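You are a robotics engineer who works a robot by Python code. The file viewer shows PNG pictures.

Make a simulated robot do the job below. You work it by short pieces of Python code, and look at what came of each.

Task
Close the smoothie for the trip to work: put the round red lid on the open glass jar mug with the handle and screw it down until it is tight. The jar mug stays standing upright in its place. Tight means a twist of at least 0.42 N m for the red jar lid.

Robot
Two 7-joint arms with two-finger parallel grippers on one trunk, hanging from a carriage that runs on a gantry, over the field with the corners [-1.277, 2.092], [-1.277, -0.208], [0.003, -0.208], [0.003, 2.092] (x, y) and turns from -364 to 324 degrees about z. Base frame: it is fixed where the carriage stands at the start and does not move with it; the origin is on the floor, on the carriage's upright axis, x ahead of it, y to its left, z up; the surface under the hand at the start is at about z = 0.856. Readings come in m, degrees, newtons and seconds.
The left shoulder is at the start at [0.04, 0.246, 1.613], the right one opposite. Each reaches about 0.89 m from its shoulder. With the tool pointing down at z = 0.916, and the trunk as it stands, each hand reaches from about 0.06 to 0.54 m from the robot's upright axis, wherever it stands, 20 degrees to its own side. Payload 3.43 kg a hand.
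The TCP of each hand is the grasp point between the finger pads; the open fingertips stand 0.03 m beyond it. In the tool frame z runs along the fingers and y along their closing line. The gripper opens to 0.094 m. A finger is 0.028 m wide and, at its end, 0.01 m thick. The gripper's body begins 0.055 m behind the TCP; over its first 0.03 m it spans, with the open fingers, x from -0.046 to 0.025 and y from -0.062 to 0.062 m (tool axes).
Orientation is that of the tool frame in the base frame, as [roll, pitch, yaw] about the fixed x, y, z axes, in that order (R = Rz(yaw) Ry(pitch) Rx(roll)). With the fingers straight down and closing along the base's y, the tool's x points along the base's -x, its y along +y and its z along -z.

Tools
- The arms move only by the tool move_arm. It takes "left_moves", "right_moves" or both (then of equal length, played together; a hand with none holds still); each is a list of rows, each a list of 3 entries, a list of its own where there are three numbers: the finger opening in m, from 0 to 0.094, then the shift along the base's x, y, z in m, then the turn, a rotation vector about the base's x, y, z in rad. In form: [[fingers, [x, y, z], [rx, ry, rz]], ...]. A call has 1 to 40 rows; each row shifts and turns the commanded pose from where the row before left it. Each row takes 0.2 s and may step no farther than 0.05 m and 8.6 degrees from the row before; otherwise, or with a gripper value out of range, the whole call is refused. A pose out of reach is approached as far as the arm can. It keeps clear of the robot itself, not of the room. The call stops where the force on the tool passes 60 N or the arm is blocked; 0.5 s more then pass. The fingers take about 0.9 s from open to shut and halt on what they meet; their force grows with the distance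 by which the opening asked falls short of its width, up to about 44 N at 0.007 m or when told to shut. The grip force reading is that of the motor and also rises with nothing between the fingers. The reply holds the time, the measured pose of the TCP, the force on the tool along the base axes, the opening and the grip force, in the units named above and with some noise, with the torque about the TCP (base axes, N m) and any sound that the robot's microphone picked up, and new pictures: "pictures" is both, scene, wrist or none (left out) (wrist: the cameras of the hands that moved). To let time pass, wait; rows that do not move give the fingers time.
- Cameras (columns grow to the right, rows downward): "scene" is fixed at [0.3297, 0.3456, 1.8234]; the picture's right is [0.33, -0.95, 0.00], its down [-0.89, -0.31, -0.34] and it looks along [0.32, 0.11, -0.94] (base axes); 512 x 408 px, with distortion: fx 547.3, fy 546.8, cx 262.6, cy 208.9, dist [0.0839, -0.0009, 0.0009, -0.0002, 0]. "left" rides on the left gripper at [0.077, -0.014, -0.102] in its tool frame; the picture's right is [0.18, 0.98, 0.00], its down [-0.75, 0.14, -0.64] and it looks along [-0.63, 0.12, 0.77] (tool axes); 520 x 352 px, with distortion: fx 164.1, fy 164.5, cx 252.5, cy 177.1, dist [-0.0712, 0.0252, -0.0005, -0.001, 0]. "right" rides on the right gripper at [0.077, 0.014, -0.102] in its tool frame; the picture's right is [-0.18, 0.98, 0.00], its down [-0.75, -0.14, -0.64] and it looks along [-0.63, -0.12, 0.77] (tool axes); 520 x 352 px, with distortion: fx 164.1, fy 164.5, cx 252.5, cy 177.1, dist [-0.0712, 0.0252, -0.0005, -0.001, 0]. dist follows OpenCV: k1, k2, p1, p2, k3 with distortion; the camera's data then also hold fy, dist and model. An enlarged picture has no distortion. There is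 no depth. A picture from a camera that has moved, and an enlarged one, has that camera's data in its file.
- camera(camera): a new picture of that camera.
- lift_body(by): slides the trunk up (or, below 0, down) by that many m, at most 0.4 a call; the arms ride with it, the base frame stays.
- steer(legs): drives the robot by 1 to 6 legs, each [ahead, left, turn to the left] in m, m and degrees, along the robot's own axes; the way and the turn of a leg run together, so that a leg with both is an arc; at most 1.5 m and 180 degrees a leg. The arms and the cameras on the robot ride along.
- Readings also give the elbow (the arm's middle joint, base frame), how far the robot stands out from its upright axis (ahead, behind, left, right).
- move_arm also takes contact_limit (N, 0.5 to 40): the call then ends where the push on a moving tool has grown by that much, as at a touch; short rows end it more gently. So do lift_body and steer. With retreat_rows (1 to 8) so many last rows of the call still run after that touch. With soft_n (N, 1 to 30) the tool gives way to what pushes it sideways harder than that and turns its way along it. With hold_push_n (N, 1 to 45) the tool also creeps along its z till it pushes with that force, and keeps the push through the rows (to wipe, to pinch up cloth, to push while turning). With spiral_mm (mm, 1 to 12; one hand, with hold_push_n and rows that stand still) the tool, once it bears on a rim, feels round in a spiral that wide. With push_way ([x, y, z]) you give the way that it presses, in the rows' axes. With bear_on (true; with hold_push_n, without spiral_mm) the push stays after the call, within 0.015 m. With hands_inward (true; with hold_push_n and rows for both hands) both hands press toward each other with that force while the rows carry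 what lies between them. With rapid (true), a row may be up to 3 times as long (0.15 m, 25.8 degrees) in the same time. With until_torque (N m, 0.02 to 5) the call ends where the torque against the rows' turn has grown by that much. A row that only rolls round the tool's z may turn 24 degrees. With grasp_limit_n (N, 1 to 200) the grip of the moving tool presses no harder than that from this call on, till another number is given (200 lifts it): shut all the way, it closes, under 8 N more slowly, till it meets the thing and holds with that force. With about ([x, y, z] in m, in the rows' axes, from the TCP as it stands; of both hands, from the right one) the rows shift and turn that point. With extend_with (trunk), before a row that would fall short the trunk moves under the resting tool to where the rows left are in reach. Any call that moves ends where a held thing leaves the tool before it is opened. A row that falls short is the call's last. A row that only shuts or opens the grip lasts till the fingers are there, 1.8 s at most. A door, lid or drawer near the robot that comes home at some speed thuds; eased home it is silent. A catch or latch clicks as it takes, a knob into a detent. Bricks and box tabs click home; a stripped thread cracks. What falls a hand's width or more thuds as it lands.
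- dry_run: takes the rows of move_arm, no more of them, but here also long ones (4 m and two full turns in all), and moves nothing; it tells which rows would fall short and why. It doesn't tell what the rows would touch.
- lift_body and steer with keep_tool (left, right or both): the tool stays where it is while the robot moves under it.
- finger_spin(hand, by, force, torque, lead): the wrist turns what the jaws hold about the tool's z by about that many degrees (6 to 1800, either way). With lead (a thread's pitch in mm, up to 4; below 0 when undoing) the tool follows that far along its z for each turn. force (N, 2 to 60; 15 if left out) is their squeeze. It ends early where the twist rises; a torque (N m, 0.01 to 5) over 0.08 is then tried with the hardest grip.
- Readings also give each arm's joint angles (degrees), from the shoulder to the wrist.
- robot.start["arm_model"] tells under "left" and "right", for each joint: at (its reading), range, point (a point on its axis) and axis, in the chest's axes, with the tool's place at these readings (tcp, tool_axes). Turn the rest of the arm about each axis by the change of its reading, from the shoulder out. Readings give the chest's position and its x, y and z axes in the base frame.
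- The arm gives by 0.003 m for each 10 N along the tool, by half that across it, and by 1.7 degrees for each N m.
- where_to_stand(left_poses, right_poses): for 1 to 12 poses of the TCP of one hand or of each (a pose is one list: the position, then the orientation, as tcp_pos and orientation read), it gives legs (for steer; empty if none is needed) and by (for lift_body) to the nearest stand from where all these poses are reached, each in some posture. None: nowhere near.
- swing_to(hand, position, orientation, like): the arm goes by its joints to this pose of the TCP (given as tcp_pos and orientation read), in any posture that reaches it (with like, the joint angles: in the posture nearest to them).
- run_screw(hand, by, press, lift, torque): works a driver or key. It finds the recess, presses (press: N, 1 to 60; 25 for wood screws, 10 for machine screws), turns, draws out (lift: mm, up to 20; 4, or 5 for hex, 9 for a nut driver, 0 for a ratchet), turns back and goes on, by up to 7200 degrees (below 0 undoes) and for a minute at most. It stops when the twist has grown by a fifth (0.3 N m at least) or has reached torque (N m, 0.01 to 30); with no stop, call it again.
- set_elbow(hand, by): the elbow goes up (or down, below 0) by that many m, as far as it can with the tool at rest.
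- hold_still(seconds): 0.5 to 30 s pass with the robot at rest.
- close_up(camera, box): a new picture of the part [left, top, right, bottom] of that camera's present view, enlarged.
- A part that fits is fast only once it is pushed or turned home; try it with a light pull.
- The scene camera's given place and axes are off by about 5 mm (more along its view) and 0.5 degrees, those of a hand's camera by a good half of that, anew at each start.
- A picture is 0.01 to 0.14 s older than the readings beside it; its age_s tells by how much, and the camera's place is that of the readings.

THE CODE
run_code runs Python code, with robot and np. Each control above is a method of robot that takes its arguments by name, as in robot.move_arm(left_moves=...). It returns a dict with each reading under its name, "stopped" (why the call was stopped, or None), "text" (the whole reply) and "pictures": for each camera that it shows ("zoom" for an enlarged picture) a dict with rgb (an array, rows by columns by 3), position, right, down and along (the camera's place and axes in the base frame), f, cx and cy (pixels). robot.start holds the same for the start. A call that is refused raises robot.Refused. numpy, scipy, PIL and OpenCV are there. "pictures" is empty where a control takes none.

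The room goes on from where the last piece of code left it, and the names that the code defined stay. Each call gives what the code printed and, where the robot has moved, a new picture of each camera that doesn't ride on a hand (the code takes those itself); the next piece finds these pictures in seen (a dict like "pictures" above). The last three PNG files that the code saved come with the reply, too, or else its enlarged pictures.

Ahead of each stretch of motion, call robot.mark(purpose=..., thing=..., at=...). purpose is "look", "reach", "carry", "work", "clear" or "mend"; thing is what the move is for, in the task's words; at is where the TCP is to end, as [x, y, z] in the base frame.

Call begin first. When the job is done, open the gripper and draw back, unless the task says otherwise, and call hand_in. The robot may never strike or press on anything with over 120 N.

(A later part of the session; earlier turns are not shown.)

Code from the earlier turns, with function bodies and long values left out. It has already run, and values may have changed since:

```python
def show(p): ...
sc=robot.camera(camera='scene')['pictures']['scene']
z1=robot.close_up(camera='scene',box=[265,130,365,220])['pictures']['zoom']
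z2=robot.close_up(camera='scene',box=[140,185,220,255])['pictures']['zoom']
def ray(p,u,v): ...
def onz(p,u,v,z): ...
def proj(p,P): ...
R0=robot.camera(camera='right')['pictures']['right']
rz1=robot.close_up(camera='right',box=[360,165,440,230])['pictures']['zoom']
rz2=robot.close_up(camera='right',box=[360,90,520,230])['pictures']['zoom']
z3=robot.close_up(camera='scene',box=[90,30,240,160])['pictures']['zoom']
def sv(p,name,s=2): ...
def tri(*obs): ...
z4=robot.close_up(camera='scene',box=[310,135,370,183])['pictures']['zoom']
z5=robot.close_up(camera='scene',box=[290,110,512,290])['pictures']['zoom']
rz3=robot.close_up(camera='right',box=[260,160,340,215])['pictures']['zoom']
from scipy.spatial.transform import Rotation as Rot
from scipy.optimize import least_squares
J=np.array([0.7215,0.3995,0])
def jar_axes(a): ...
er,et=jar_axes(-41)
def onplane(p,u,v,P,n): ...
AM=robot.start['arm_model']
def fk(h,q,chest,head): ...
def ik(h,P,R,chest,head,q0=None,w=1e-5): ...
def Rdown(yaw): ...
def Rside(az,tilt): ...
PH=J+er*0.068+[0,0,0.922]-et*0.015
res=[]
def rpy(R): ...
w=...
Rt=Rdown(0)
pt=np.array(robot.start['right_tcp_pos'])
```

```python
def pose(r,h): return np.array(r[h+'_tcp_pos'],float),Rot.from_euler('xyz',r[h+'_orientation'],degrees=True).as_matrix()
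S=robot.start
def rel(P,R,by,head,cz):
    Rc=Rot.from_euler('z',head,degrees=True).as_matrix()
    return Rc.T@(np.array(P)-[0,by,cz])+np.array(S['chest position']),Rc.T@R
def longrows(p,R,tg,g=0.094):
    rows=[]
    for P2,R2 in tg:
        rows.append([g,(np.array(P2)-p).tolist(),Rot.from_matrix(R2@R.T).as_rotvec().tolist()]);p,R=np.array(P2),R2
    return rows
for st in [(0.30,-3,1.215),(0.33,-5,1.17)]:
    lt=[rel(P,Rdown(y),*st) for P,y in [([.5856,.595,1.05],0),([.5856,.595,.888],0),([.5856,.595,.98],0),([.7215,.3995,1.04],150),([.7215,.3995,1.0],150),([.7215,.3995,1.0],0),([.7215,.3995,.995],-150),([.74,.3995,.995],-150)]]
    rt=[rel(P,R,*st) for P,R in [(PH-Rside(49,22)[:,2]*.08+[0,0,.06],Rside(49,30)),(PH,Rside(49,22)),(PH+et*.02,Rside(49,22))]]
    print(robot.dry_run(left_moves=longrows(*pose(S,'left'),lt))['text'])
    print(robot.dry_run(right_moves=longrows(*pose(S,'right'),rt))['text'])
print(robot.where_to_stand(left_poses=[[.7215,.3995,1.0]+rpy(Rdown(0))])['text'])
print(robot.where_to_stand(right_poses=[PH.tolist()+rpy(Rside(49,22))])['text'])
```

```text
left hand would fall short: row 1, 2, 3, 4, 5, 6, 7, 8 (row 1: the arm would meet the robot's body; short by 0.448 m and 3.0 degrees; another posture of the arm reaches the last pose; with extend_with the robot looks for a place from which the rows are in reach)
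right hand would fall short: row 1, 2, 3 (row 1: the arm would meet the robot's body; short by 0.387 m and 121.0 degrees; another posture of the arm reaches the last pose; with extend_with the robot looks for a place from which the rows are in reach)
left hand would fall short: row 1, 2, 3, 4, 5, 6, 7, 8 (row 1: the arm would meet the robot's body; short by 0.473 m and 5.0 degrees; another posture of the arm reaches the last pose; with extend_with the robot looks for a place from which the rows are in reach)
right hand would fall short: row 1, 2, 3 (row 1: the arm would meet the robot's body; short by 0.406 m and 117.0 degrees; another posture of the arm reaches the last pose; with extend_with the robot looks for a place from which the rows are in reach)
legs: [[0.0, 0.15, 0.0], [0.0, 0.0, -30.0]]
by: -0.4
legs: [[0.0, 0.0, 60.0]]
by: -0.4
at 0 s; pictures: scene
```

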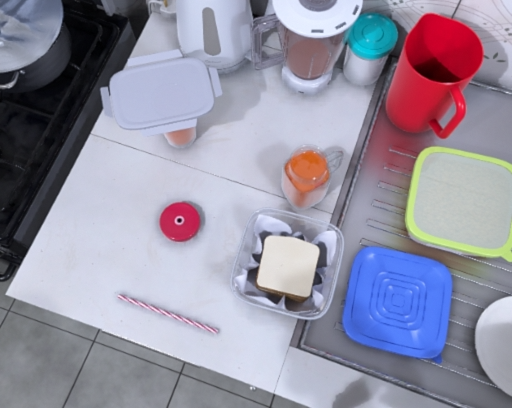

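```python
for st in [(0.30,-3,1.215),(0.33,-5,1.17)]:
    hi=(st[0],st[1],1.615)
    lt=[rel([.5856,.595,1.03],Rdown(0),*hi)]+[rel(P,Rdown(y),*st) for P,y in [([.5856,.595,1.0],0),([.5856,.595,.888],0),([.5856,.595,.98],0),([.7215,.3995,1.04],150),([.7215,.3995,1.0],150),([.7215,.3995,1.0],0),([.7215,.3995,.995],-150),([.73,.3995,.995],-150),([.74,.3995,.995],-150),([.75,.3995,.995],-150)]]
    rt=[rel([.62,.2,1.08],Rside(49,55),*hi)]+[rel(P,R,*st) for P,R in [([.62,.2,1.08],Rside(49,55)),(PH-Rside(49,22)[:,2]*.08+[0,0,.06],Rside(49,30)),(PH,Rside(49,22)),(PH+et*.02,Rside(49,22)),(PH+et*.04,Rside(49,22))]]
    print(robot.dry_run(left_moves=longrows(*pose(S,'left'),lt))['text'])
    print(robot.dry_run(right_moves=longrows(*pose(S,'right'),rt))['text'])
```

```text
left hand would fall short: row 1, 2, 3, 4, 5, 6, 7, 8, 9, 10, 11 (row 1: the arm would meet the robot's body; short by 0.343 m and 3.0 degrees; no clear posture reaches the last pose from here; it does with the tool turned by [16.0, -25.0, 0.0] degrees about the base axes; with extend_with the robot looks for a place from which the rows are in reach)
right hand would fall short: row 1, 2, 3, 4, 5, 6 (row 1: the arm would meet the robot's body; short by 0.231 m and 115.0 degrees; the last pose is in reach with the trunk moved by -0.05 m; with extend_with the robot looks for a place from which the rows are in reach)
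left hand would fall short: row 1, 2, 3, 4, 5, 6, 7, 8, 9, 10, 11 (row 1: the arm would meet the robot's body; short by 0.334 m and 4.0 degrees; no clear posture reaches the last pose from here; it does with the tool turned by [17.0, -25.0, 0.0] degrees about the base axes; with extend_with the robot looks for a place from which the rows are in reach)
right hand would fall short: row 1, 2, 3, 4, 5, 6 (row 1: the arm would meet the robot's body; short by 0.237 m and 114.0 degrees; another posture of the arm reaches the last pose; with extend_with the robot looks for a place from which the rows are in reach)
at 0 s; pictures: scene
```

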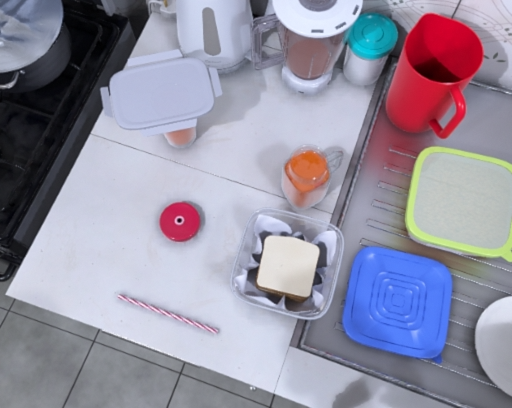

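```python
for h in ('left','right'):
  for d in ([.03,0,0],[0,.03,0],[0,-.03,0],[0,0,-.02],[.03,0,-.01]):
    print(h,d,robot.dry_run(**{h+'_moves':[[.094,d,[0,0,0]]]*8})['text'])
print(robot.dry_run(left_moves=[[.094,[.3,0,-.1],[0,0,0]]]))
print(longrows(*pose(S,'left'),lt)[:2])
```

```text
left [0.03, 0, 0] left hand would fall short: row 1, 2, 3, 4, 5, 6, 7, 8 (row 1: the arm would meet the robot's body; short by 0.026 m and 0.0 degrees; another posture of the arm reaches the last pose; with extend_with the robot looks for a place from which the rows are in reach)
left [0, 0.03, 0] every row is in reach
left [0, -0.03, 0] every row is in reach
left [0, 0, -0.02] every row is in reach
left [0.03, 0, -0.01] left hand would fall short: row 1, 2, 3, 4, 5, 6, 7, 8 (row 1: the arm would meet the robot's body; short by 0.018 m and 0.0 degrees; another posture of the arm reaches the last pose; with extend_with the robot looks for a place from which the rows are in reach)
right [0.03, 0, 0] right hand would fall short: row 2, 3, 4, 5, 6, 7, 8 (row 2: the arm would meet the robot's body; short by 0.017 m and 0.0 degrees; the last pose is in reach with the trunk moved by -0.05 m; with extend_with the robot looks for a place from which the rows are in reach)
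right [0, 0.03, 0] right hand would fall short: row 2, 3, 4, 5, 6, 7, 8 (row 2: the arm would meet the robot's body; short by 0.026 m and 0.0 degrees; no clear posture reaches the last pose from here; it does with the tool turned by [30.0, 0.0, 0.0] degrees about the base axes; with extend_with the robot looks for a place from which the rows are in reach)
right [0, -0.03, 0] every row is in reach
right [0, 0, -0.02] every row is in reach
right [0.03, 0, -0.01] right hand would fall short: row 2, 3, 4, 5, 6, 7, 8 (row 2: the arm would meet the robot's body; short by 0.017 m and 0.0 degrees; the last pose is in reach with the trunk moved by -0.15 m; with extend_with the robot looks for a place from which the rows are in reach)
{'stopped': None, 'text': "left hand would fall short: row 1 (row 1: the arm would meet the robot's body; short by 0.303 m and 0.0 degrees; another posture of the arm reaches the last pose; with extend_with the robot looks for a place from which the rows are in reach)", 'left hand would fall short': "row 1 (row 1: the arm would meet the robot's body; short by 0.303 m and 0.0 degrees; another posture of the arm reaches the last pose; with extend_with the robot looks for a place from which the rows are in reach)", 'pictures': {}}
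[[0.094, [0.32767534337439674, 0.0009299979473411657, -0.12280000000000002], [-0.001744221491078293, -7.615435494176923e-05, 0.08726644044168648]], [0.094, [0.0, 0.0, 0.41500000000000004], [0.0, 0.0, 0.0]]]
at 0 s; pictures: scene
```

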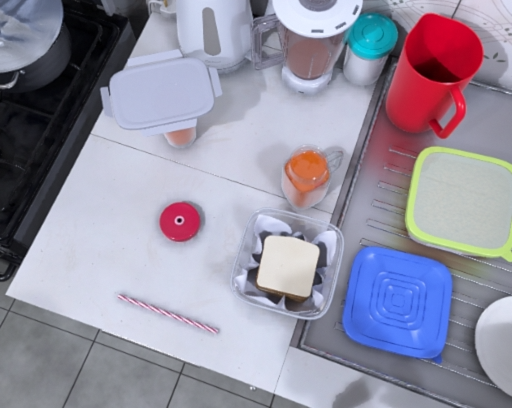

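```python
def dr(h,tg,r=None):
    return robot.dry_run(**{h+'_moves':longrows(*pose(r or S,h),tg)})['text']
for dy in (.01,.02,.03):
    print('L',dy,robot.dry_run(left_moves=[[.094,[.03,dy,-.01],[0,0,0]]]*10)['text'])
    print('R',dy,robot.dry_run(right_moves=[[.094,[.03,-dy,0],[0,0,0]]]*7)['text'])
for st in [(0.30,-3,1.215),(0.25,-3,1.215),(0.2,0,1.215)]:
    hi=(st[0],st[1],1.615)
    lt=[([.26,.42,1.13],Rdown(0)),([.5,.42,1.08],Rdown(0)),rel([.5856,.595,1.03],Rdown(0),*hi)]+[rel(P,Rdown(y),*st) for P,y in [([.5856,.595,1.0],0),([.5856,.595,.888],0),([.5856,.595,.98],0),([.7215,.3995,1.04],150),([.7215,.3995,1.0],150),([.7215,.3995,1.0],0),([.7215,.3995,.995],-150),([.73,.3995,.995],-150)]]
    rt=[([.42,-.12,1.13],Rdown(0)),rel([.62,.15,1.08],Rside(49,55),*hi)]+[rel(P,R,*st) for P,R in [([.62,.15,1.08],Rside(49,55)),(PH-Rside(49,22)[:,2]*.08+[0,0,.06],Rside(49,30)),(PH,Rside(49,22)),(PH+et*.01,Rside(49,22))]]
    print(st);print(dr('left',lt));print(dr('right',rt))
```

```text
L 0.01 left hand would fall short: row 1, 2, 3, 4, 5, 6, 7, 8, 9, 10 (row 1: the arm would meet the robot's body; short by 0.016 m and 0.0 degrees; another posture of the arm reaches the last pose; with extend_with the robot looks for a place from which the rows are in reach)
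R 0.01 right hand would fall short: row 3, 4, 5, 6, 7 (row 3: the arm would meet the robot's body; short by 0.007 m and 0.0 degrees; another posture of the arm reaches the last pose; with extend_with the robot looks for a place from which the rows are in reach)
L 0.02 every row is in reach
R 0.02 every row is in reach
L 0.03 left hand would fall short: row 10 (row 10: the arm is stretched; short by 0.017 m and 0.0 degrees; the last pose is in reach with the trunk moved by -0.05 m; with extend_with the robot looks for a place from which the rows are in reach)
R 0.03 every row is in reach
(0.3, -3, 1.215)
left hand would fall short: row 4, 5, 6, 7 (row 4: the arm would meet the robot's body; short by 0.239 m and 0.0 degrees; another posture of the arm reaches the last pose; with extend_with the robot looks for a place from which the rows are in reach)
right hand would fall short: row 2, 3, 4, 5, 6 (row 2: the arm would meet the robot's body; short by 0.151 m and 93.0 degrees; another posture of the arm reaches the last pose; with extend_with the robot looks for a place from which the rows are in reach)
(0.25, -3, 1.215)
left hand would fall short: row 4, 5, 6, 7, 8, 9, 10 (row 4: the arm would meet the robot's body; short by 0.229 m and 0.0 degrees; another posture of the arm reaches the last pose; with extend_with the robot looks for a place from which the rows are in reach)
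right hand would fall short: row 2, 3, 4, 5, 6 (row 2: the arm would meet the robot's body; short by 0.154 m and 93.0 degrees; another posture of the arm reaches the last pose; with extend_with the robot looks for a place from which the rows are in reach)
(0.2, 0, 1.215)
left hand would fall short: row 4, 5, 6, 7, 8, 9, 10 (row 4: the arm would meet the robot's body; short by 0.185 m and 0.0 degrees; another posture of the arm reaches the last pose; with extend_with the robot looks for a place from which the rows are in reach)
right hand would fall short: row 2, 3, 4, 5, 6 (row 2: the arm would meet the robot's body; short by 0.164 m and 100.0 degrees; the last pose is in reach with the trunk moved by -0.05 m; with extend_with the robot looks for a place from which the rows are in reach)
at 0 s; pictures: scene
```

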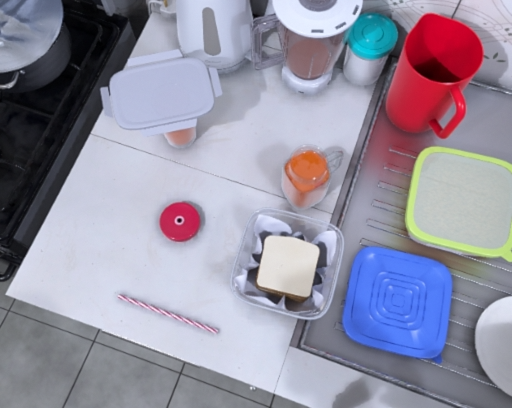

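```python
print('flap',tri((z3,706/2,602/2),(rz2,880/2,590/2)))
robot.mark(purpose='reach',thing='round red lid',at=[0.5856,0.595,1.03])
S=robot.steer(legs=[[-0.007,0.31,-3.2]])
print(S['text'])
def chest(r): 
    return np.array(r['chest position'],float),r['robot x, y, heading'][2]
def ik2(h,P,R,c,head,j2,q0):
    rg=np.array(AM[h]['range']);q0=np.array(q0,float)
    def f(q):
        p,r,_=fk(h,q,c,head);return np.r_[p-P,0.2*Rot.from_matrix(r@R.T).as_rotvec(),2e-5*(q[1]-j2)]
    s=least_squares(f,np.clip(q0,rg[:,0]+4,rg[:,1]-4),bounds=(rg[:,0]+3,rg[:,1]-3),max_nfev=100)
    return s.x,np.linalg.norm(s.fun[:6])
c,hd=chest(S)
PL0=np.array([.5856,.595,1.02]);PR0=np.array([.62,.18,1.10])
ql,e=ik2('left',PL0,Rdown(45),c,hd,20,[30,20,-40,50,20,-80,60]);print(ql.round(),e)
qr,e=ik2('right',PR0,Rside(49,45),c,hd,18,[30,20,-40,50,-20,-30,-100]);print(qr.round(),e)
for h,q in (('left',ql),('right',qr)):
    q0=np.array(S[h+'_joint angles'])
    for s in np.linspace(0,1,6):
        p,R,pts=fk(h,q0+(q-q0)*s,c,hd);print(h,p,pts[3])
```

```text
flap (array([0.7232, 0.6022, 0.9849]), [0.0005, 0.0005])
t: 2.4
left_tcp_pos: [0.2514, 0.6117, 1.1527]
left_orientation: [-180.0, 0.0, 176.5]
left_force: [-0.1, -0.4, -0.7]
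left_moment: [0.06, 0.01, -0.04]
left_grip_width: 0.094
left_gripper_force: 0.1
left_joint angles: [-32.6, -2.0, 9.0, 132.5, 17.9, -100.4, -26.3]
left_elbow: [-0.1028, 0.5554, 1.3093]
right_tcp_pos: [0.3912, 0.3226, 1.128]
right_orientation: [-180.0, 0.0, 176.5]
right_force: [0.4, -1.1, -0.3]
right_moment: [-0.02, -0.04, -0.02]
right_grip_width: 0.0941
right_gripper_force: 0.0
right_joint angles: [7.8, -6.0, -38.7, 90.3, 1.0, -100.1, 38.1]
right_elbow: [0.0979, 0.1132, 1.2846]
trunk travel left (down, up): [-0.766, 0.015]
robot x, y, heading: [-0.0001, 0.308, -3.5]
stands out: [0.445, 0.186, 0.377, 0.309]
chest position: [0.0009, 0.3101, 1.6123]
chest axes: [[0.9981, -0.0615, 0.0], [0.0615, 0.9981, 0.0], [0.0, 0.0, 1.0]]
[ 38.  16. -14.  34. -47. -61.  94.] 2.420332253362907e-06
[  35.   18.  -40.   56.  -41.  -14. -155.] 3.0002486619000673e-07
left [0.2535 0.6103 1.1527] [-0.1008  0.5561  1.3103]
left [0.347  0.5861 1.0882] [-0.0216  0.5698  1.2814]
left [0.434  0.5624 1.0425] [0.062  0.5832 1.2734]
left [0.5058 0.5519 1.0145] [0.1445 0.5966 1.2866]
left [0.5574 0.563  1.0057] [0.2203 0.6103 1.3199]
left [0.5856 0.595  1.02  ] [0.2844 0.6245 1.3705]
right [0.3932 0.3214 1.1265] [0.0986 0.1124 1.2838]
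right [0.4631 0.3021 1.1001] [0.1286 0.0822 1.2886]
right [0.5222 0.2809 1.0844] [0.1575 0.0519 1.2987]
right [0.5679 0.2549 1.0781] [0.1844 0.0217 1.314 ]
right [0.5999 0.2216 1.0823] [ 0.2084 -0.0082  1.3339]
right [0.62 0.18 1.1 ] [ 0.2288 -0.0373  1.3579]
at 2 s; pictures: scene
```

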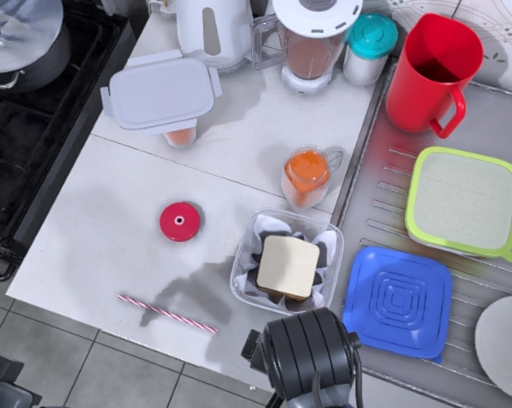

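```python
robot.mark(purpose='reach',thing='handle of the glass jar mug',at=PR0.tolist())
S=robot.swing_to(hand='right',position=PR0.tolist(),orientation=rpy(Rside(49,45)),like=qr.tolist())
print(S['stopped'])
ql,e=ik2('left',PL0,Rdown(45),c,hd,20,[35,20,-50,40,-10,-70,90]);print(ql.round(),e)
robot.mark(purpose='reach',thing='round red lid',at=PL0.tolist())
S=robot.swing_to(hand='left',position=PL0.tolist(),orientation=rpy(Rdown(45)),like=ql.tolist())
print(S['text'])
L1=robot.camera(camera='left')['pictures']['left'];R1=robot.camera(camera='right')['pictures']['right'];S1=S
sv(L1,'l.png',2.5);sv(R1,'r.png',2.5)
```

```text
None
[ 39.  17. -18.  32. -49. -58.  97.] 7.826385863366467e-06
t: 10.1
left_tcp_pos: [0.5858, 0.5963, 1.0204]
left_orientation: [179.9, 0.2, -135.1]
left_force: [-0.1, -0.1, 0.3]
left_moment: [-0.02, 0.05, 0.02]
left_grip_width: 0.094
left_gripper_force: 0.0
left_joint angles: [39.6, 16.4, -18.8, 31.1, -48.7, -57.0, 97.0]
left_elbow: [0.2885, 0.6265, 1.3787]
right_tcp_pos: [0.6198, 0.1794, 1.1]
right_orientation: [-179.8, -45.1, 48.6]
right_force: [0.8, 0.1, -0.2]
right_moment: [0.04, 0.05, -0.01]
right_grip_width: 0.0941
right_gripper_force: 0.0
right_joint angles: [35.9, 18.4, -41.9, 55.5, -40.5, -13.0, -154.7]
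right_elbow: [0.2302, -0.0378, 1.3625]
trunk travel left (down, up): [-0.766, 0.015]
robot x, y, heading: [-0.0001, 0.3085, -3.5]
stands out: [0.691, 0.094, 0.434, 0.415]
chest position: [0.001, 0.3106, 1.6128]
chest axes: [[0.9981, -0.0616, 0.0], [0.0616, 0.9981, 0.0], [0.0, 0.0, 1.0]]
at 10 s; pictures: scene, l.png, r.png
```

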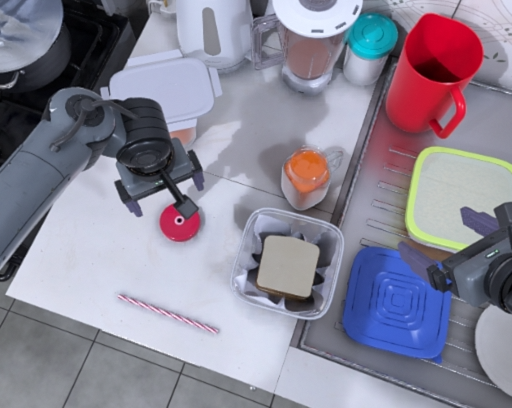

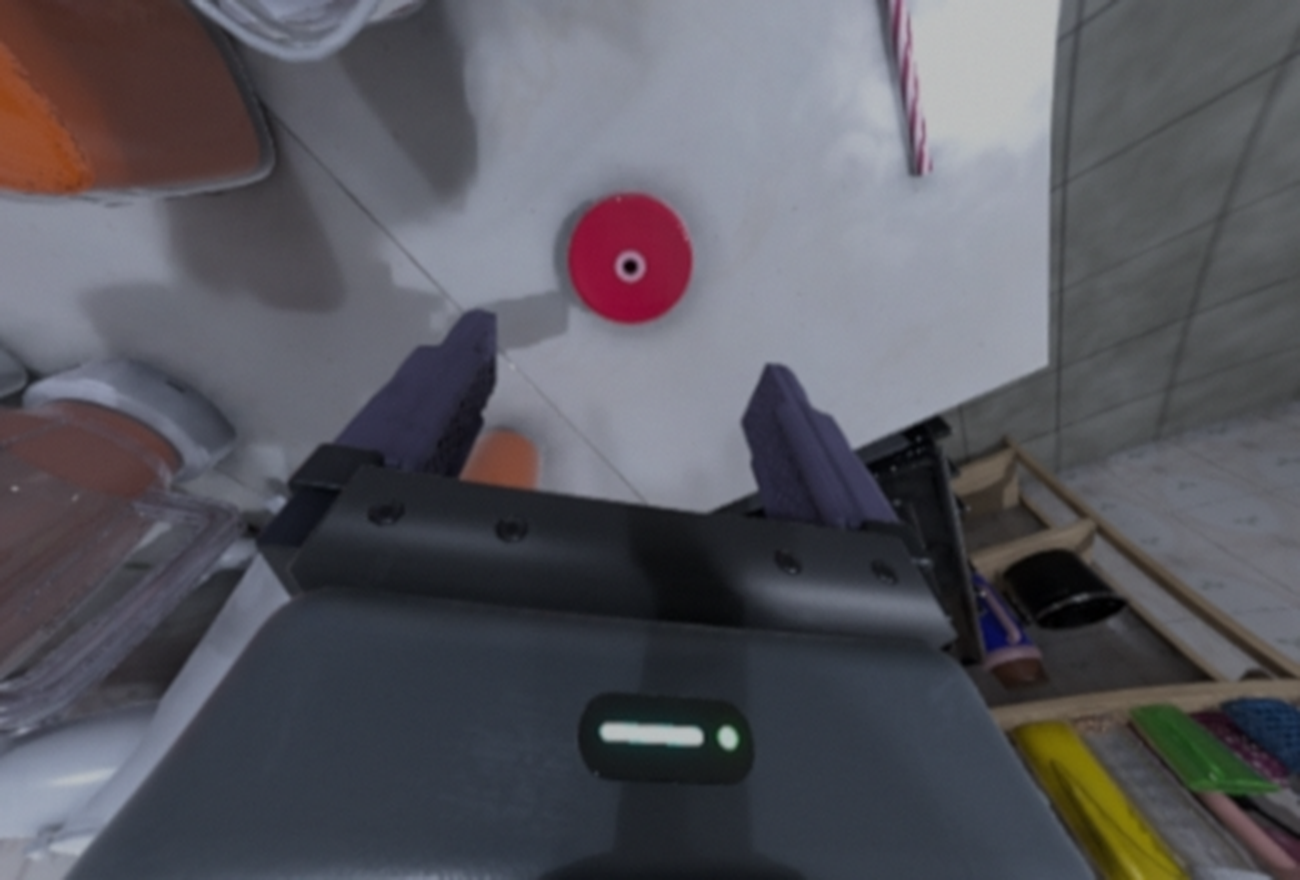

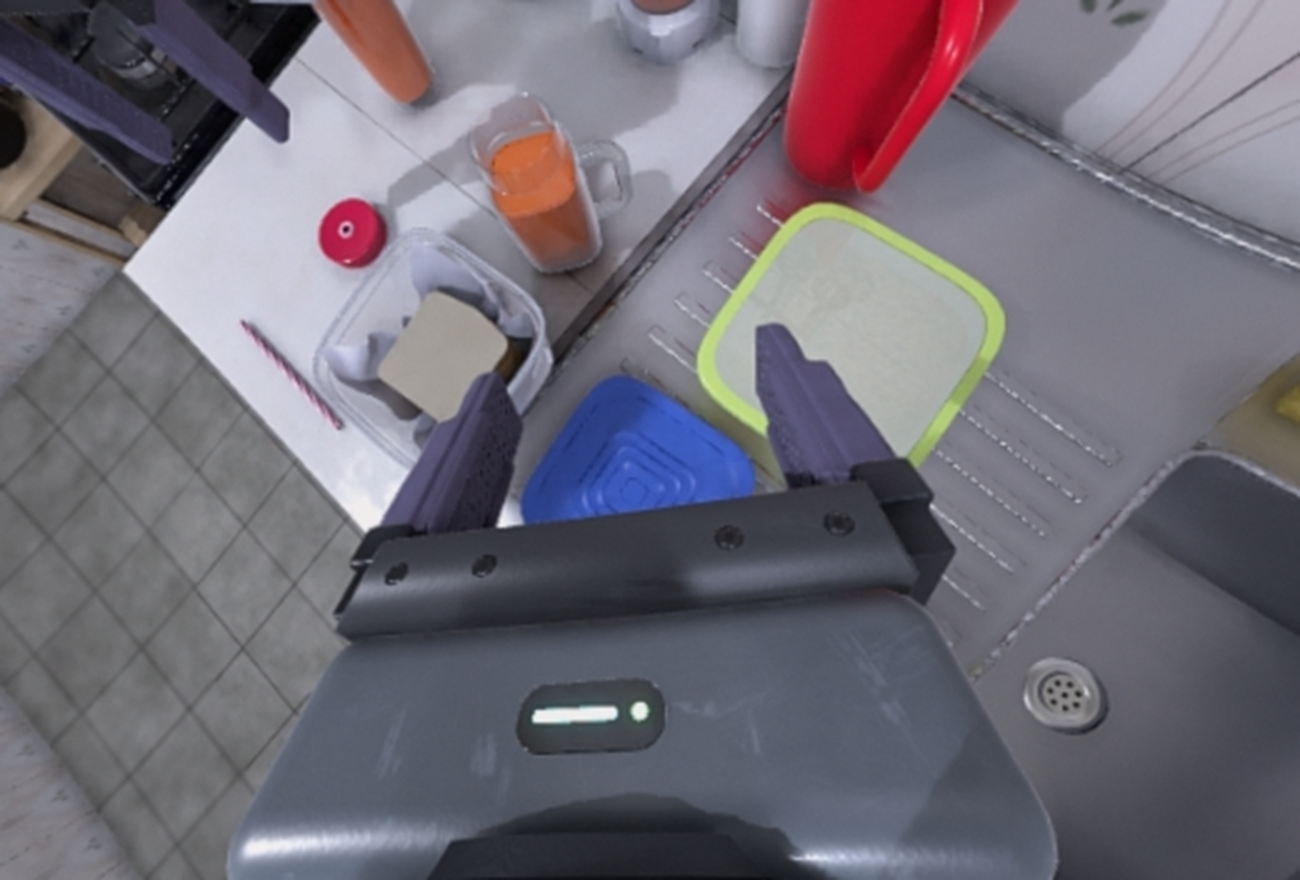

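```python
lz1=robot.close_up(camera='left',box=[202,70,302,138])['pictures']['zoom']
rz4=robot.close_up(camera='right',box=[160,30,280,115])['pictures']['zoom']
z6=robot.close_up(camera='scene',box=[95,90,235,245])['pictures']['zoom']
sv(lz1,'a.png');sv(rz4,'b.png');sv(z6,'c.png')
print('green',tri((sc,1065/2.5,372/2.5),(R1,818/2.5,203/2.5)),tri((sc,1026/2.5,580/2.5),(R1,699/2.5,372/2.5)))
```

```text
green (array([0.8349, 0.2132, 0.936 ]), [0.0019, 0.0019]) (array([0.6823, 0.1998, 0.9245]), [0.0017, 0.0017])
at 10 s; pictures: a.png, b.png, c.png
```

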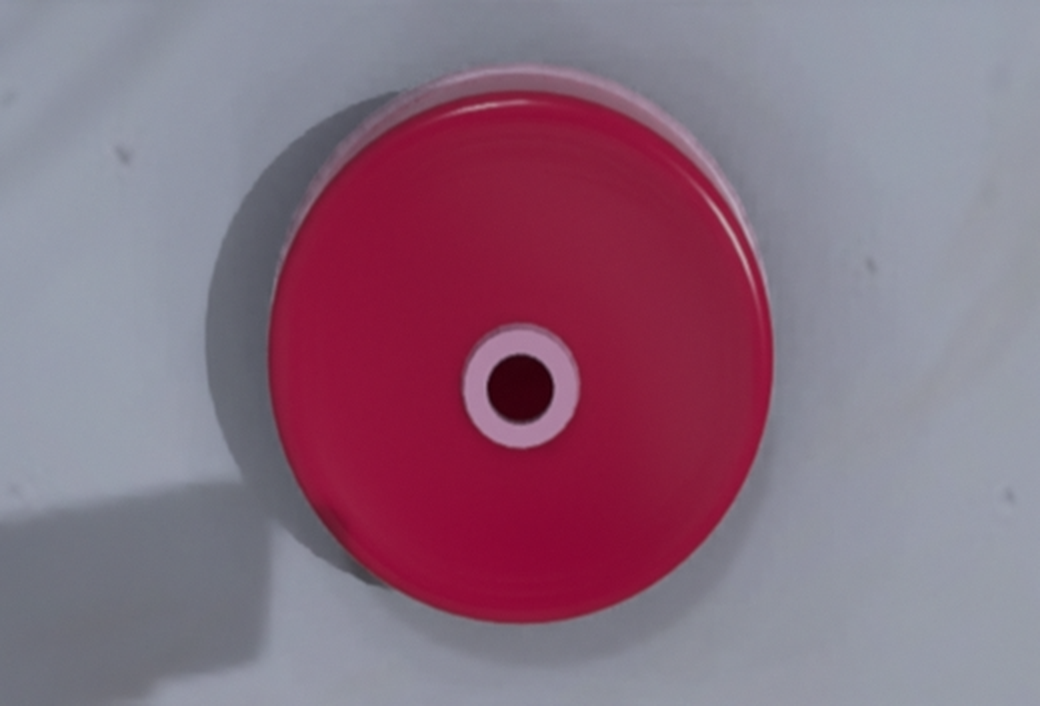

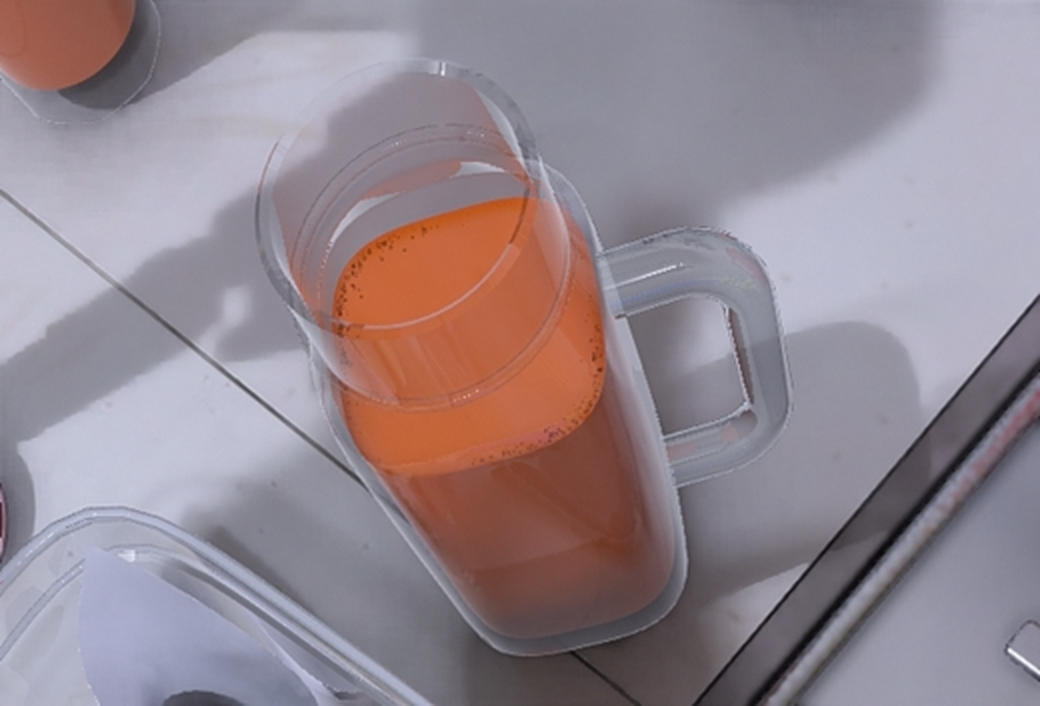

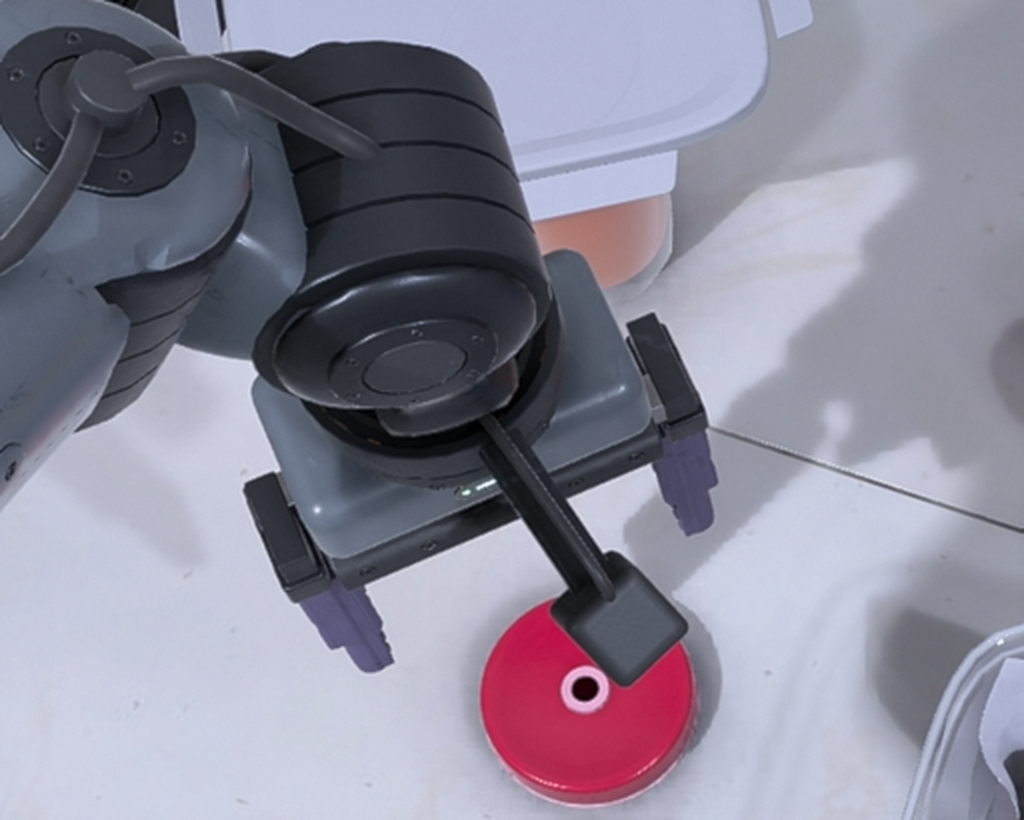

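```python
print('grommet',tri((z2,252,206),(rz2,809/2,228/2),(lz1,520.5/2,388/2),(R1,346/2.5,229/2.5)), onz(lz1,520.5/2,388/2,.873))
robot.mark(purpose='reach',thing='round red lid',at=PL0.tolist())
S=robot.lift_body(by=-0.4,keep_tool='both')
print(S['text'])
```

```text
grommet (array([0.5834, 0.5924, 0.8731]), [0.0027, 0.0004, 0.0014, 0.0015]) [0.5827 0.5912 0.873 ]
t: 12.3
left_tcp_pos: [0.5857, 0.5954, 1.0213]
left_orientation: [179.9, 0.2, -135.3]
left_force: [0.2, -0.1, -0.1]
left_moment: [-0.01, 0.02, -0.02]
left_grip_width: 0.094
left_gripper_force: 0.0
left_joint angles: [38.8, 16.9, -4.3, 48.3, -80.7, -74.1, 121.3]
left_elbow: [0.287, 0.6351, 1.2737]
left hand out of reach, approached as far as the arm can: row 1
right_tcp_pos: [0.6201, 0.1789, 1.1004]
right_orientation: [-179.8, -45.1, 48.6]
right_force: [0.4, -1.3, 0.2]
right_moment: [0.0, -0.01, 0.01]
right_grip_width: 0.0941
right_gripper_force: 0.2
right_joint angles: [37.1, 23.5, -36.2, 73.8, -52.2, -22.9, -141.4]
right_elbow: [0.2293, -0.0667, 1.2696]
trunk travel left (down, up): [-0.66, 0.121]
robot x, y, heading: [-0.0001, 0.3085, -3.5]
stands out: [0.692, 0.094, 0.447, 0.446]
chest position: [-0.0004, 0.311, 1.507]
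chest axes: [[0.9981, -0.0616, 0.0001], [0.0616, 0.9981, 0.0], [-0.0001, 0.0, 1.0]]
at 12 s; pictures: scene
```

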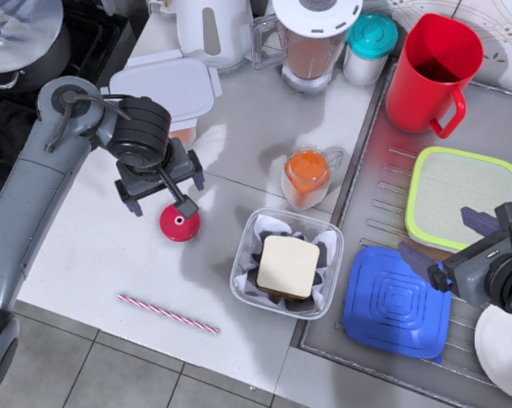

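```python
def ik5(h,P,R,c,head,j5,q0):
    rg=np.array(AM[h]['range']);q0=np.array(q0,float)
    def f(q):
        p,r,_=fk(h,q,c,head);return np.r_[p-P,0.2*Rot.from_matrix(r@R.T).as_rotvec(),2e-5*(q[4]-j5)]
    s=least_squares(f,np.clip(q0,rg[:,0]+4,rg[:,1]-4),bounds=(rg[:,0]+3,rg[:,1]-3),max_nfev=100)
    return s.x,np.linalg.norm(s.fun[:6])
c,hd=chest(S)
LID=np.array([.5835,.5925,0])
for j5 in (-15,-5,5):
    print(j5,[ (ik5('left',LID+[0,0,z],Rdown(45),c,hd,j5,[30,5,0,50,0,-80,40])[0].round()) for z in (.95,.888)])
    print('   jar',ik5('left',J+[0,0,1.0],Rdown(140),np.array([0,.311,1.215]),hd,j5,[70,-5,0,30,0,-100,140]))
ql,e=ik5('left',LID+[0,0,.945],Rdown(45),c,hd,-5,[30,5,0,50,0,-80,40])
q0=np.array(S['left_joint angles'])
for s in np.linspace(0,1,7):
    p,R,pts=fk('left',q0+(ql-q0)*s,c,hd);print(p,R[:,2],pts[3])
```

```text
-15 [array([ 26.,   6.,   7.,  56., -15., -82.,  55.]), array([ 32.,   8.,   2.,  37., -15., -68.,  57.])]
   jar (array([  69.7966,   -8.5839,    0.9637,   34.6203,  -14.9985, -105.0933,
        165.7384]), np.float64(1.2571913038874973e-09))
-5 [array([ 26.,   4.,   7.,  57.,  -5., -83.,  46.]), array([ 31.,   5.,   5.,  38.,  -5., -69.,  46.])]
   jar (array([  69.0024,   -8.8376,   -1.957 ,   36.1243,   -4.9999, -105.4337,
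        157.276 ]), np.float64(6.119811114950522e-10))
5 [array([ 26.,   3.,   7.,  57.,   5., -83.,  36.]), array([ 31.,   3.,   8.,  38.,   5., -69.,  35.])]
   jar (array([  68.9871,   -9.0542,   -4.8836,   36.1281,    5.    , -105.4353,
        148.8736]), np.float64(1.3248853550224984e-10))
[0.5857 0.5947 1.0198] [ 0.0017  0.0027 -1.    ] [0.2879 0.6365 1.2734]
[0.6002 0.5847 1.008 ] [ 0.038  -0.002  -0.9993] [0.2801 0.6257 1.2625]
[0.6097 0.5801 0.9965] [ 0.0596 -0.0003 -0.9982] [0.2716 0.6149 1.2521]
[0.6132 0.5798 0.9848] [ 0.0658  0.0043 -0.9978] [0.2625 0.6041 1.2423]
[0.6102 0.5827 0.9723] [ 0.0569  0.0082 -0.9983] [0.2526 0.5932 1.2331]
[0.6003 0.5874 0.959 ] [ 0.0341  0.0078 -0.9994] [0.2421 0.5823 1.2245]
[0.5835 0.5925 0.945 ] [ 0. -0. -1.] [0.2311 0.5714 1.2166]
at 12 s; pictures: none, as the robot has not moved
```

```python
robot.mark(purpose='reach',thing='round red lid',at=(LID+[0,0,.888]).tolist())
S=robot.swing_to(hand='left',position=(LID+[0,0,.935]).tolist(),orientation=rpy(Rdown(45)),like=ql.tolist())
print(S['text']);S2=S
lz2=robot.close_up(camera='left',box=[167,70,337,185])['pictures']['zoom']
rz5=robot.close_up(camera='right',box=[80,30,200,115])['pictures']['zoom']
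sv(lz2,'a.png');sv(rz5,'b.png')
```

```text
t: 14.6
left_tcp_pos: [0.5839, 0.593, 0.9357]
left_orientation: [-180.0, 0.2, -135.4]
left_force: [-0.2, 0.5, -0.5]
left_moment: [0.03, -0.02, 0.03]
left_grip_width: 0.094
left_gripper_force: 0.0
left_joint angles: [26.3, 4.1, 6.4, 53.5, -3.8, -79.9, 44.4]
left_elbow: [0.2336, 0.5714, 1.2164]
right_tcp_pos: [0.62, 0.1802, 1.101]
right_orientation: [-179.8, -45.1, 48.6]
right_force: [0.2, 0.0, 0.4]
right_moment: [0.0, 0.0, 0.01]
right_grip_width: 0.0941
right_gripper_force: 0.1
right_joint angles: [37.1, 23.5, -36.2, 73.9, -52.2, -22.9, -141.3]
right_elbow: [0.2289, -0.0657, 1.2679]
trunk travel left (down, up): [-0.66, 0.121]
robot x, y, heading: [-0.0001, 0.3085, -3.5]
stands out: [0.691, 0.094, 0.369, 0.446]
chest position: [-0.0011, 0.3119, 1.5068]
chest axes: [[0.9981, -0.0616, 0.0], [0.0616, 0.9981, 0.0], [0.0, 0.0, 1.0]]
at 15 s; pictures: scene, a.png, b.png
```

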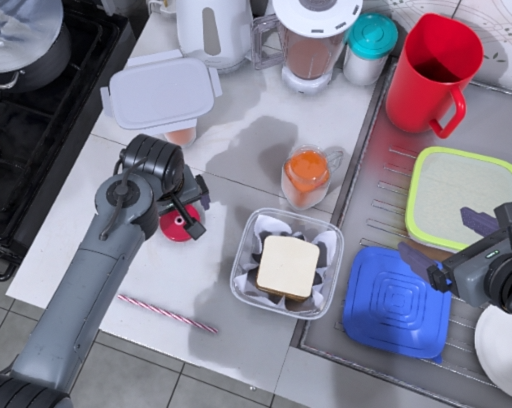

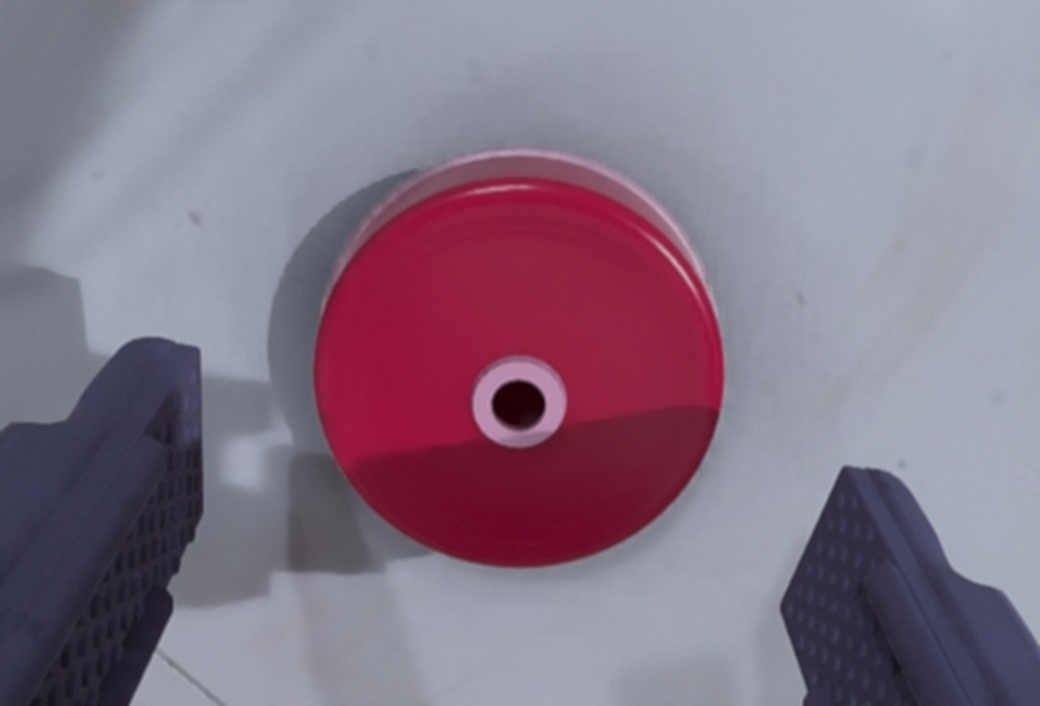

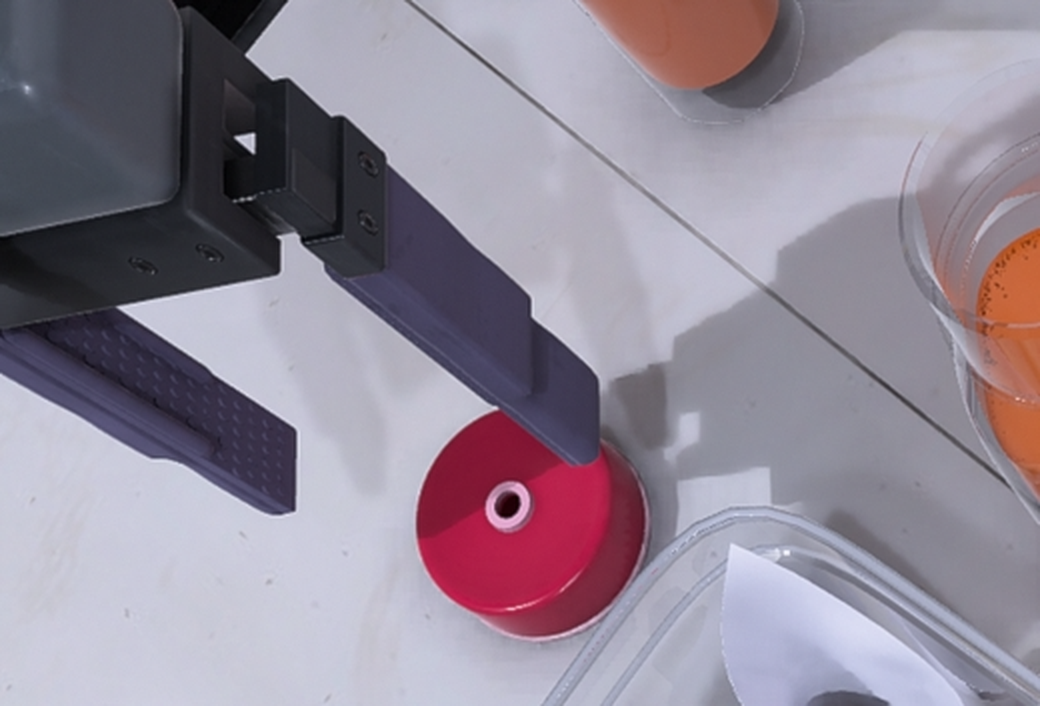

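```python
p,R=pose(S2,'left')
def intool(X,S_,h='left'):
    p,R=pose(S_,h);return R.T@(X-p)
for a,b,sy in [((843,467),(295,511),1),((781,608),(296,431),1),((199,346),(598,458),-1),((201,513),(599,378),-1)]:
    X,e=tri((lz2,a[0]/2,a[1]/2),(rz5,b[0]/2,b[1]/2))
    print(intool(X,S2),e,'| on tip plane L',intool(onplane(lz2,a[0]/2,a[1]/2,p+R[:,2]*.03,R[:,2]),S2),'R',intool(onplane(rz5,b[0]/2,b[1]/2,p+R[:,1]*.047*sy,R[:,1]),S2))
G,e=tri((lz2,519/2,404/2),(rz5,508/2,505/2));print('grommet',G,e,intool(G,S2))
G,e=tri((lz2,519/2,404/2),(lz1,520.5/2,388/2));print('grommet LL',G,e,intool(G,S2))
def circ(p,uvs,z,s=2):
    P=np.array([onz(p,u/s,v/s,z)[:2] for u,v in uvs])
    A=np.c_[2*P,np.ones(len(P))];x=np.linalg.lstsq(A,(P**2).sum(1),rcond=None)[0];r=np.sqrt(x[2]+x[0]**2+x[1]**2)
    return x[:2],round(2*r,4),round(np.std(np.linalg.norm(P-x[:2],axis=1)),4)
for z in (.870,.873,.876):
    print(z,circ(lz2,[(314,372),(724,372),(519,567),(519,180)],z),circ(lz1,[(268,358),(774,358),(521,623),(521,93)],z),circ(rz5,[(417,525),(490,612),(612,490),(497,409)],z))
print('bottom',onz(lz2,519/2,149/2,.856),onz(rz5,535/2,642/2,.856),onz(rz5,650/2,520/2,.856))
```

```text
[0.0138 0.0502 0.0373] [0.0001, 0.0001] | on tip plane L [0.0172 0.0467 0.03  ] R [0.016  0.047  0.0346]
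[-0.0137  0.0503  0.037 ] [0.001, 0.001] | on tip plane L [-0.0101  0.047   0.03  ] R [-0.01    0.047   0.0344]
[ 0.0121 -0.0521  0.0397] [0.0016, 0.0016] | on tip plane L [ 0.0183 -0.049   0.03  ] R [ 0.0054 -0.047   0.0455]
[-0.016  -0.052   0.0401] [0.0001, 0.0001] | on tip plane L [-0.0093 -0.0493  0.03  ] R [-0.0212 -0.047   0.0459]
grommet [0.5822 0.5901 0.8742] [0.0001, 0.0001] [ 0.0035 -0.0008  0.0615]
grommet LL [0.5832 0.5918 0.8702] [0.0001, 0.0001] [ 0.0015 -0.0004  0.0655]
0.87 (array([0.5829, 0.5911]), np.float64(0.0748), np.float64(0.0)) (array([0.5828, 0.5915]), np.float64(0.0742), np.float64(0.0001)) (array([0.5822, 0.5929]), np.float64(0.0718), np.float64(0.0001))
0.873 (array([0.5821, 0.5899]), np.float64(0.0735), np.float64(0.0)) (array([0.5823, 0.5908]), np.float64(0.0733), np.float64(0.0001)) (array([0.5826, 0.5893]), np.float64(0.0712), np.float64(0.0001))
0.876 (array([0.5813, 0.5888]), np.float64(0.0721), np.float64(0.0)) (array([0.5818, 0.59  ]), np.float64(0.0724), np.float64(0.0001)) (array([0.5829, 0.5856]), np.float64(0.0706), np.float64(0.0001))
bottom [0.5608 0.5592 0.856 ] [0.5516 0.5694 0.856 ] [0.6083 0.5652 0.856 ]
at 15 s; pictures: none, as the robot has not moved
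```

```python
lz3=robot.close_up(camera='left',box=[100,100,400,260])['pictures']['zoom'];sv(lz3,'a.png')
S0=robot.start
PIC={'sc':(sc,'s'),'z1':(z1,'s'),'z2':(z2,'s'),'z3':(z3,'s'),'z5':(z5,'s'),'z6':(z6,'s'),'R0':(R0,'r'),'rz1':(rz1,'r'),'rz2':(rz2,'r'),'R1':(R1,'r'),'rz4':(rz4,'r'),'rz5':(rz5,'r'),'L1':(L1,'l'),'lz1':(lz1,'l'),'lz2':(lz2,'l')}
# points: name: (prior xyz, sigma xyz, [(pic,u,v,scale,(state,hand) or None)])
N=None;F=[1,1,1]
PTS={
'grom':([.583,.591,.874],F,[('z2',252,206,1,N),('rz2',809,228,2,N),('lz1',520.5,388,2,N),('lz2',519,404,2,N),('rz5',508,505,2,N)]),
'A':([.6,.55,.856],[1,1,.001],[('z2',454,188,1,N),('lz1',124,155,2,N),('lz2',195,217,2,N)]),
'B':([.55,.6,.856],[1,1,.001],[('z2',143,348,1,N),('lz1',870,266,2,N),('lz2',801,299,2,N),('rz5',318,552,2,N)]),
'C':([.55,.65,.856],[1,1,.001],[('z2',12,313,1,N),('lz1',1009,495,2,N),('lz2',902,464,2,N),('rz5',189,483,2,N)]),
'seam':([.694,.334,.856],[1,1,.002],[('z1',668,765,2,N),('rz1',121,156,2,N)]),
'corner':([.365,.83,.856],[1,1,.001],[('sc',16,737,2.5,N),('R1',124,270,2.5,N),('L1',1048,363,2.5,N)]),
'seam2':([.699,.83,.856],[1,1,.001],[('z3',45,655,2,N),('R1',297,59,2.5,N)]),
}
for i,(a,b) in enumerate([((467,172),(759,205)),((441,253),(733,235)),((416,335),(706,265)),((389,420),(679,296)),((362,508),(651,329))]):
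    PTS['rib%d'%i]=([.8,.25,.853],F,[('z5',*a,2,N),('R1',*b,2.5,N)])
T1=(S1,'left');T2=(S2,'left')
for i,(a,b,c_) in enumerate([((385,513),(636,456),(209,253)),((511,529),(577,483),(144,266)),((788,562),(429,546),N),((884,573),(368,571),N)]):
    PTS['scr%d'%i]=([.02,[-.035,-.02,.02,.035][i],-.06],F,[('L1',*a,2.5,T1),('z6',*b,2,T1)]+([('rz5',*c_,2,T2)] if c_ else []))
sg=[.001,.001,.001]
PTS['t1']=([.014,.0475,.03],sg,[('lz2',843,467,2,T2),('rz5',295,511,2,T2)])
PTS['t2']=([-.014,.0475,.03],sg,[('lz2',781,608,2,T2),('rz5',296,431,2,T2)])
PTS['t3']=([.014,-.0475,.03],sg,[('lz2',199,346,2,T2)])
PTS['t4']=([-.014,-.0475,.03],sg,[('lz2',201,513,2,T2)])
CAL={k:np.zeros(6) for k in 'slr'}
def cor(p,k,cal=None):
    x=(cal or CAL)[k];M=np.array([p['right'],p['down'],p['along']]).T;M2=M@Rot.from_rotvec(x[3:]).as_matrix()
    q=dict(p);q['position']=p['position']+M@x[:3];q['right'],q['down'],q['along']=M2.T;return q
def BA(verbose=True):
    names=list(PTS);pre={}
    for n in names:
        for j,(pn,u,v,s,T) in enumerate(PTS[n][2]):
            p,k=PIC[pn];o,d=ray(p,(u+.5)/s-.5,(v+.5)/s-.5);M=np.array([p['right'],p['down'],p['along']]).T
            pre[n,j]=(o,M,np.linalg.solve(M,d),'slr'.index(k),pose(*T) if T else None,p['f'])
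    def f(x,rep=False):
        r=[x[:6]/np.r_[.004,.004,.008,[.006]*3],x[6:12]/np.r_[.002,.002,.004,[.004]*3],x[12:18]/np.r_[.002,.002,.004,[.004]*3]]
        Rs=[Rot.from_rotvec(x[6*k+3:6*k+6]).as_matrix() for k in range(3)]
        for i,n in enumerate(names):
            X=x[18+3*i:21+3*i];r.append((X-PTS[n][0])/np.array(PTS[n][1]));es=[]
            for j in range(len(PTS[n][2])):
                o,M,dc,k,T,ff=pre[n,j];W=X if T is None else T[0]+T[1]@X
                o2=o+M@x[6*k:6*k+3];d=M@Rs[k]@dc;d/=np.linalg.norm(d);w=W-o2;e=w-d*(w@d);L=np.linalg.norm(w)
                r.append(e/np.sqrt(.0004**2+(L*.6/ff)**2));es.append(round(np.linalg.norm(e)*1e3,1))
            if rep: print(n,X,[float(a) for a in es])
        return np.concatenate(r)
    x0=np.r_[np.zeros(18),np.concatenate([PTS[n][0] for n in names])]
    s=least_squares(f,x0,x_scale=1e-3);s=least_squares(f,s.x,x_scale=1e-3,loss='soft_l1',f_scale=2)
    if verbose: f(s.x,True)
    for i,k in enumerate('slr'): CAL[k]=s.x[6*i:6*i+6];print(k,CAL[k])
    return {n:s.x[18+3*i:21+3*i] for i,n in enumerate(names)}
X=BA();print(intool(X['grom'],S2))
```

```text
grom [0.5844 0.5943 0.8736] [0.4, 0.9, 0.4, 0.6, 0.4]
A [0.6159 0.5406 0.8558] [0.5, 0.4, 0.8]
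B [0.5343 0.6122 0.8603] [0.3, 0.7, 1.1, 27.7]
C [0.5312 0.6554 0.8589] [0.0, 0.5, 1.0, 37.6]
seam [0.6951 0.3358 0.8559] [0.0, 0.1]
corner [0.3646 0.829  0.856 ] [0.0, 2.1, 0.6]
seam2 [0.6972 0.8289 0.8559] [0.0, 1.6]
rib0 [0.8616 0.2711 0.8572] [0.2, 1.4]
rib1 [0.822  0.2715 0.8564] [0.0, 0.0]
rib2 [0.7817 0.2717 0.8582] [0.1, 0.8]
rib3 [0.7424 0.2721 0.8565] [0.3, 1.9]
rib4 [0.7023 0.2721 0.8552] [0.3, 1.6]
scr0 [ 0.023  -0.0396 -0.061 ] [0.4, 0.3, 0.7]
scr1 [ 0.0228 -0.0217 -0.0605] [0.5, 0.2, 0.6]
scr2 [ 0.0233  0.022  -0.0617] [0.1, 0.1]
scr3 [ 0.0231  0.0397 -0.0619] [0.1, 0.1]
t1 [0.0132 0.0472 0.0314] [0.4, 1.8]
t2 [-0.014   0.0476  0.0317] [0.5, 1.7]
t3 [ 0.0143 -0.0469  0.0303] [0.1]
t4 [-0.0131 -0.0473  0.0306] [0.2]
s [ 0.0029 -0.0033  0.0062 -0.0029 -0.0039 -0.0063]
l [ 0.0006  0.0026  0.0052  0.0025  0.0016 -0.0018]
r [ 0.0004 -0.0009 -0.0023  0.001  -0.0001  0.0046]
[-0.001   0.0006  0.0621]
at 15 s; pictures: a.png
```

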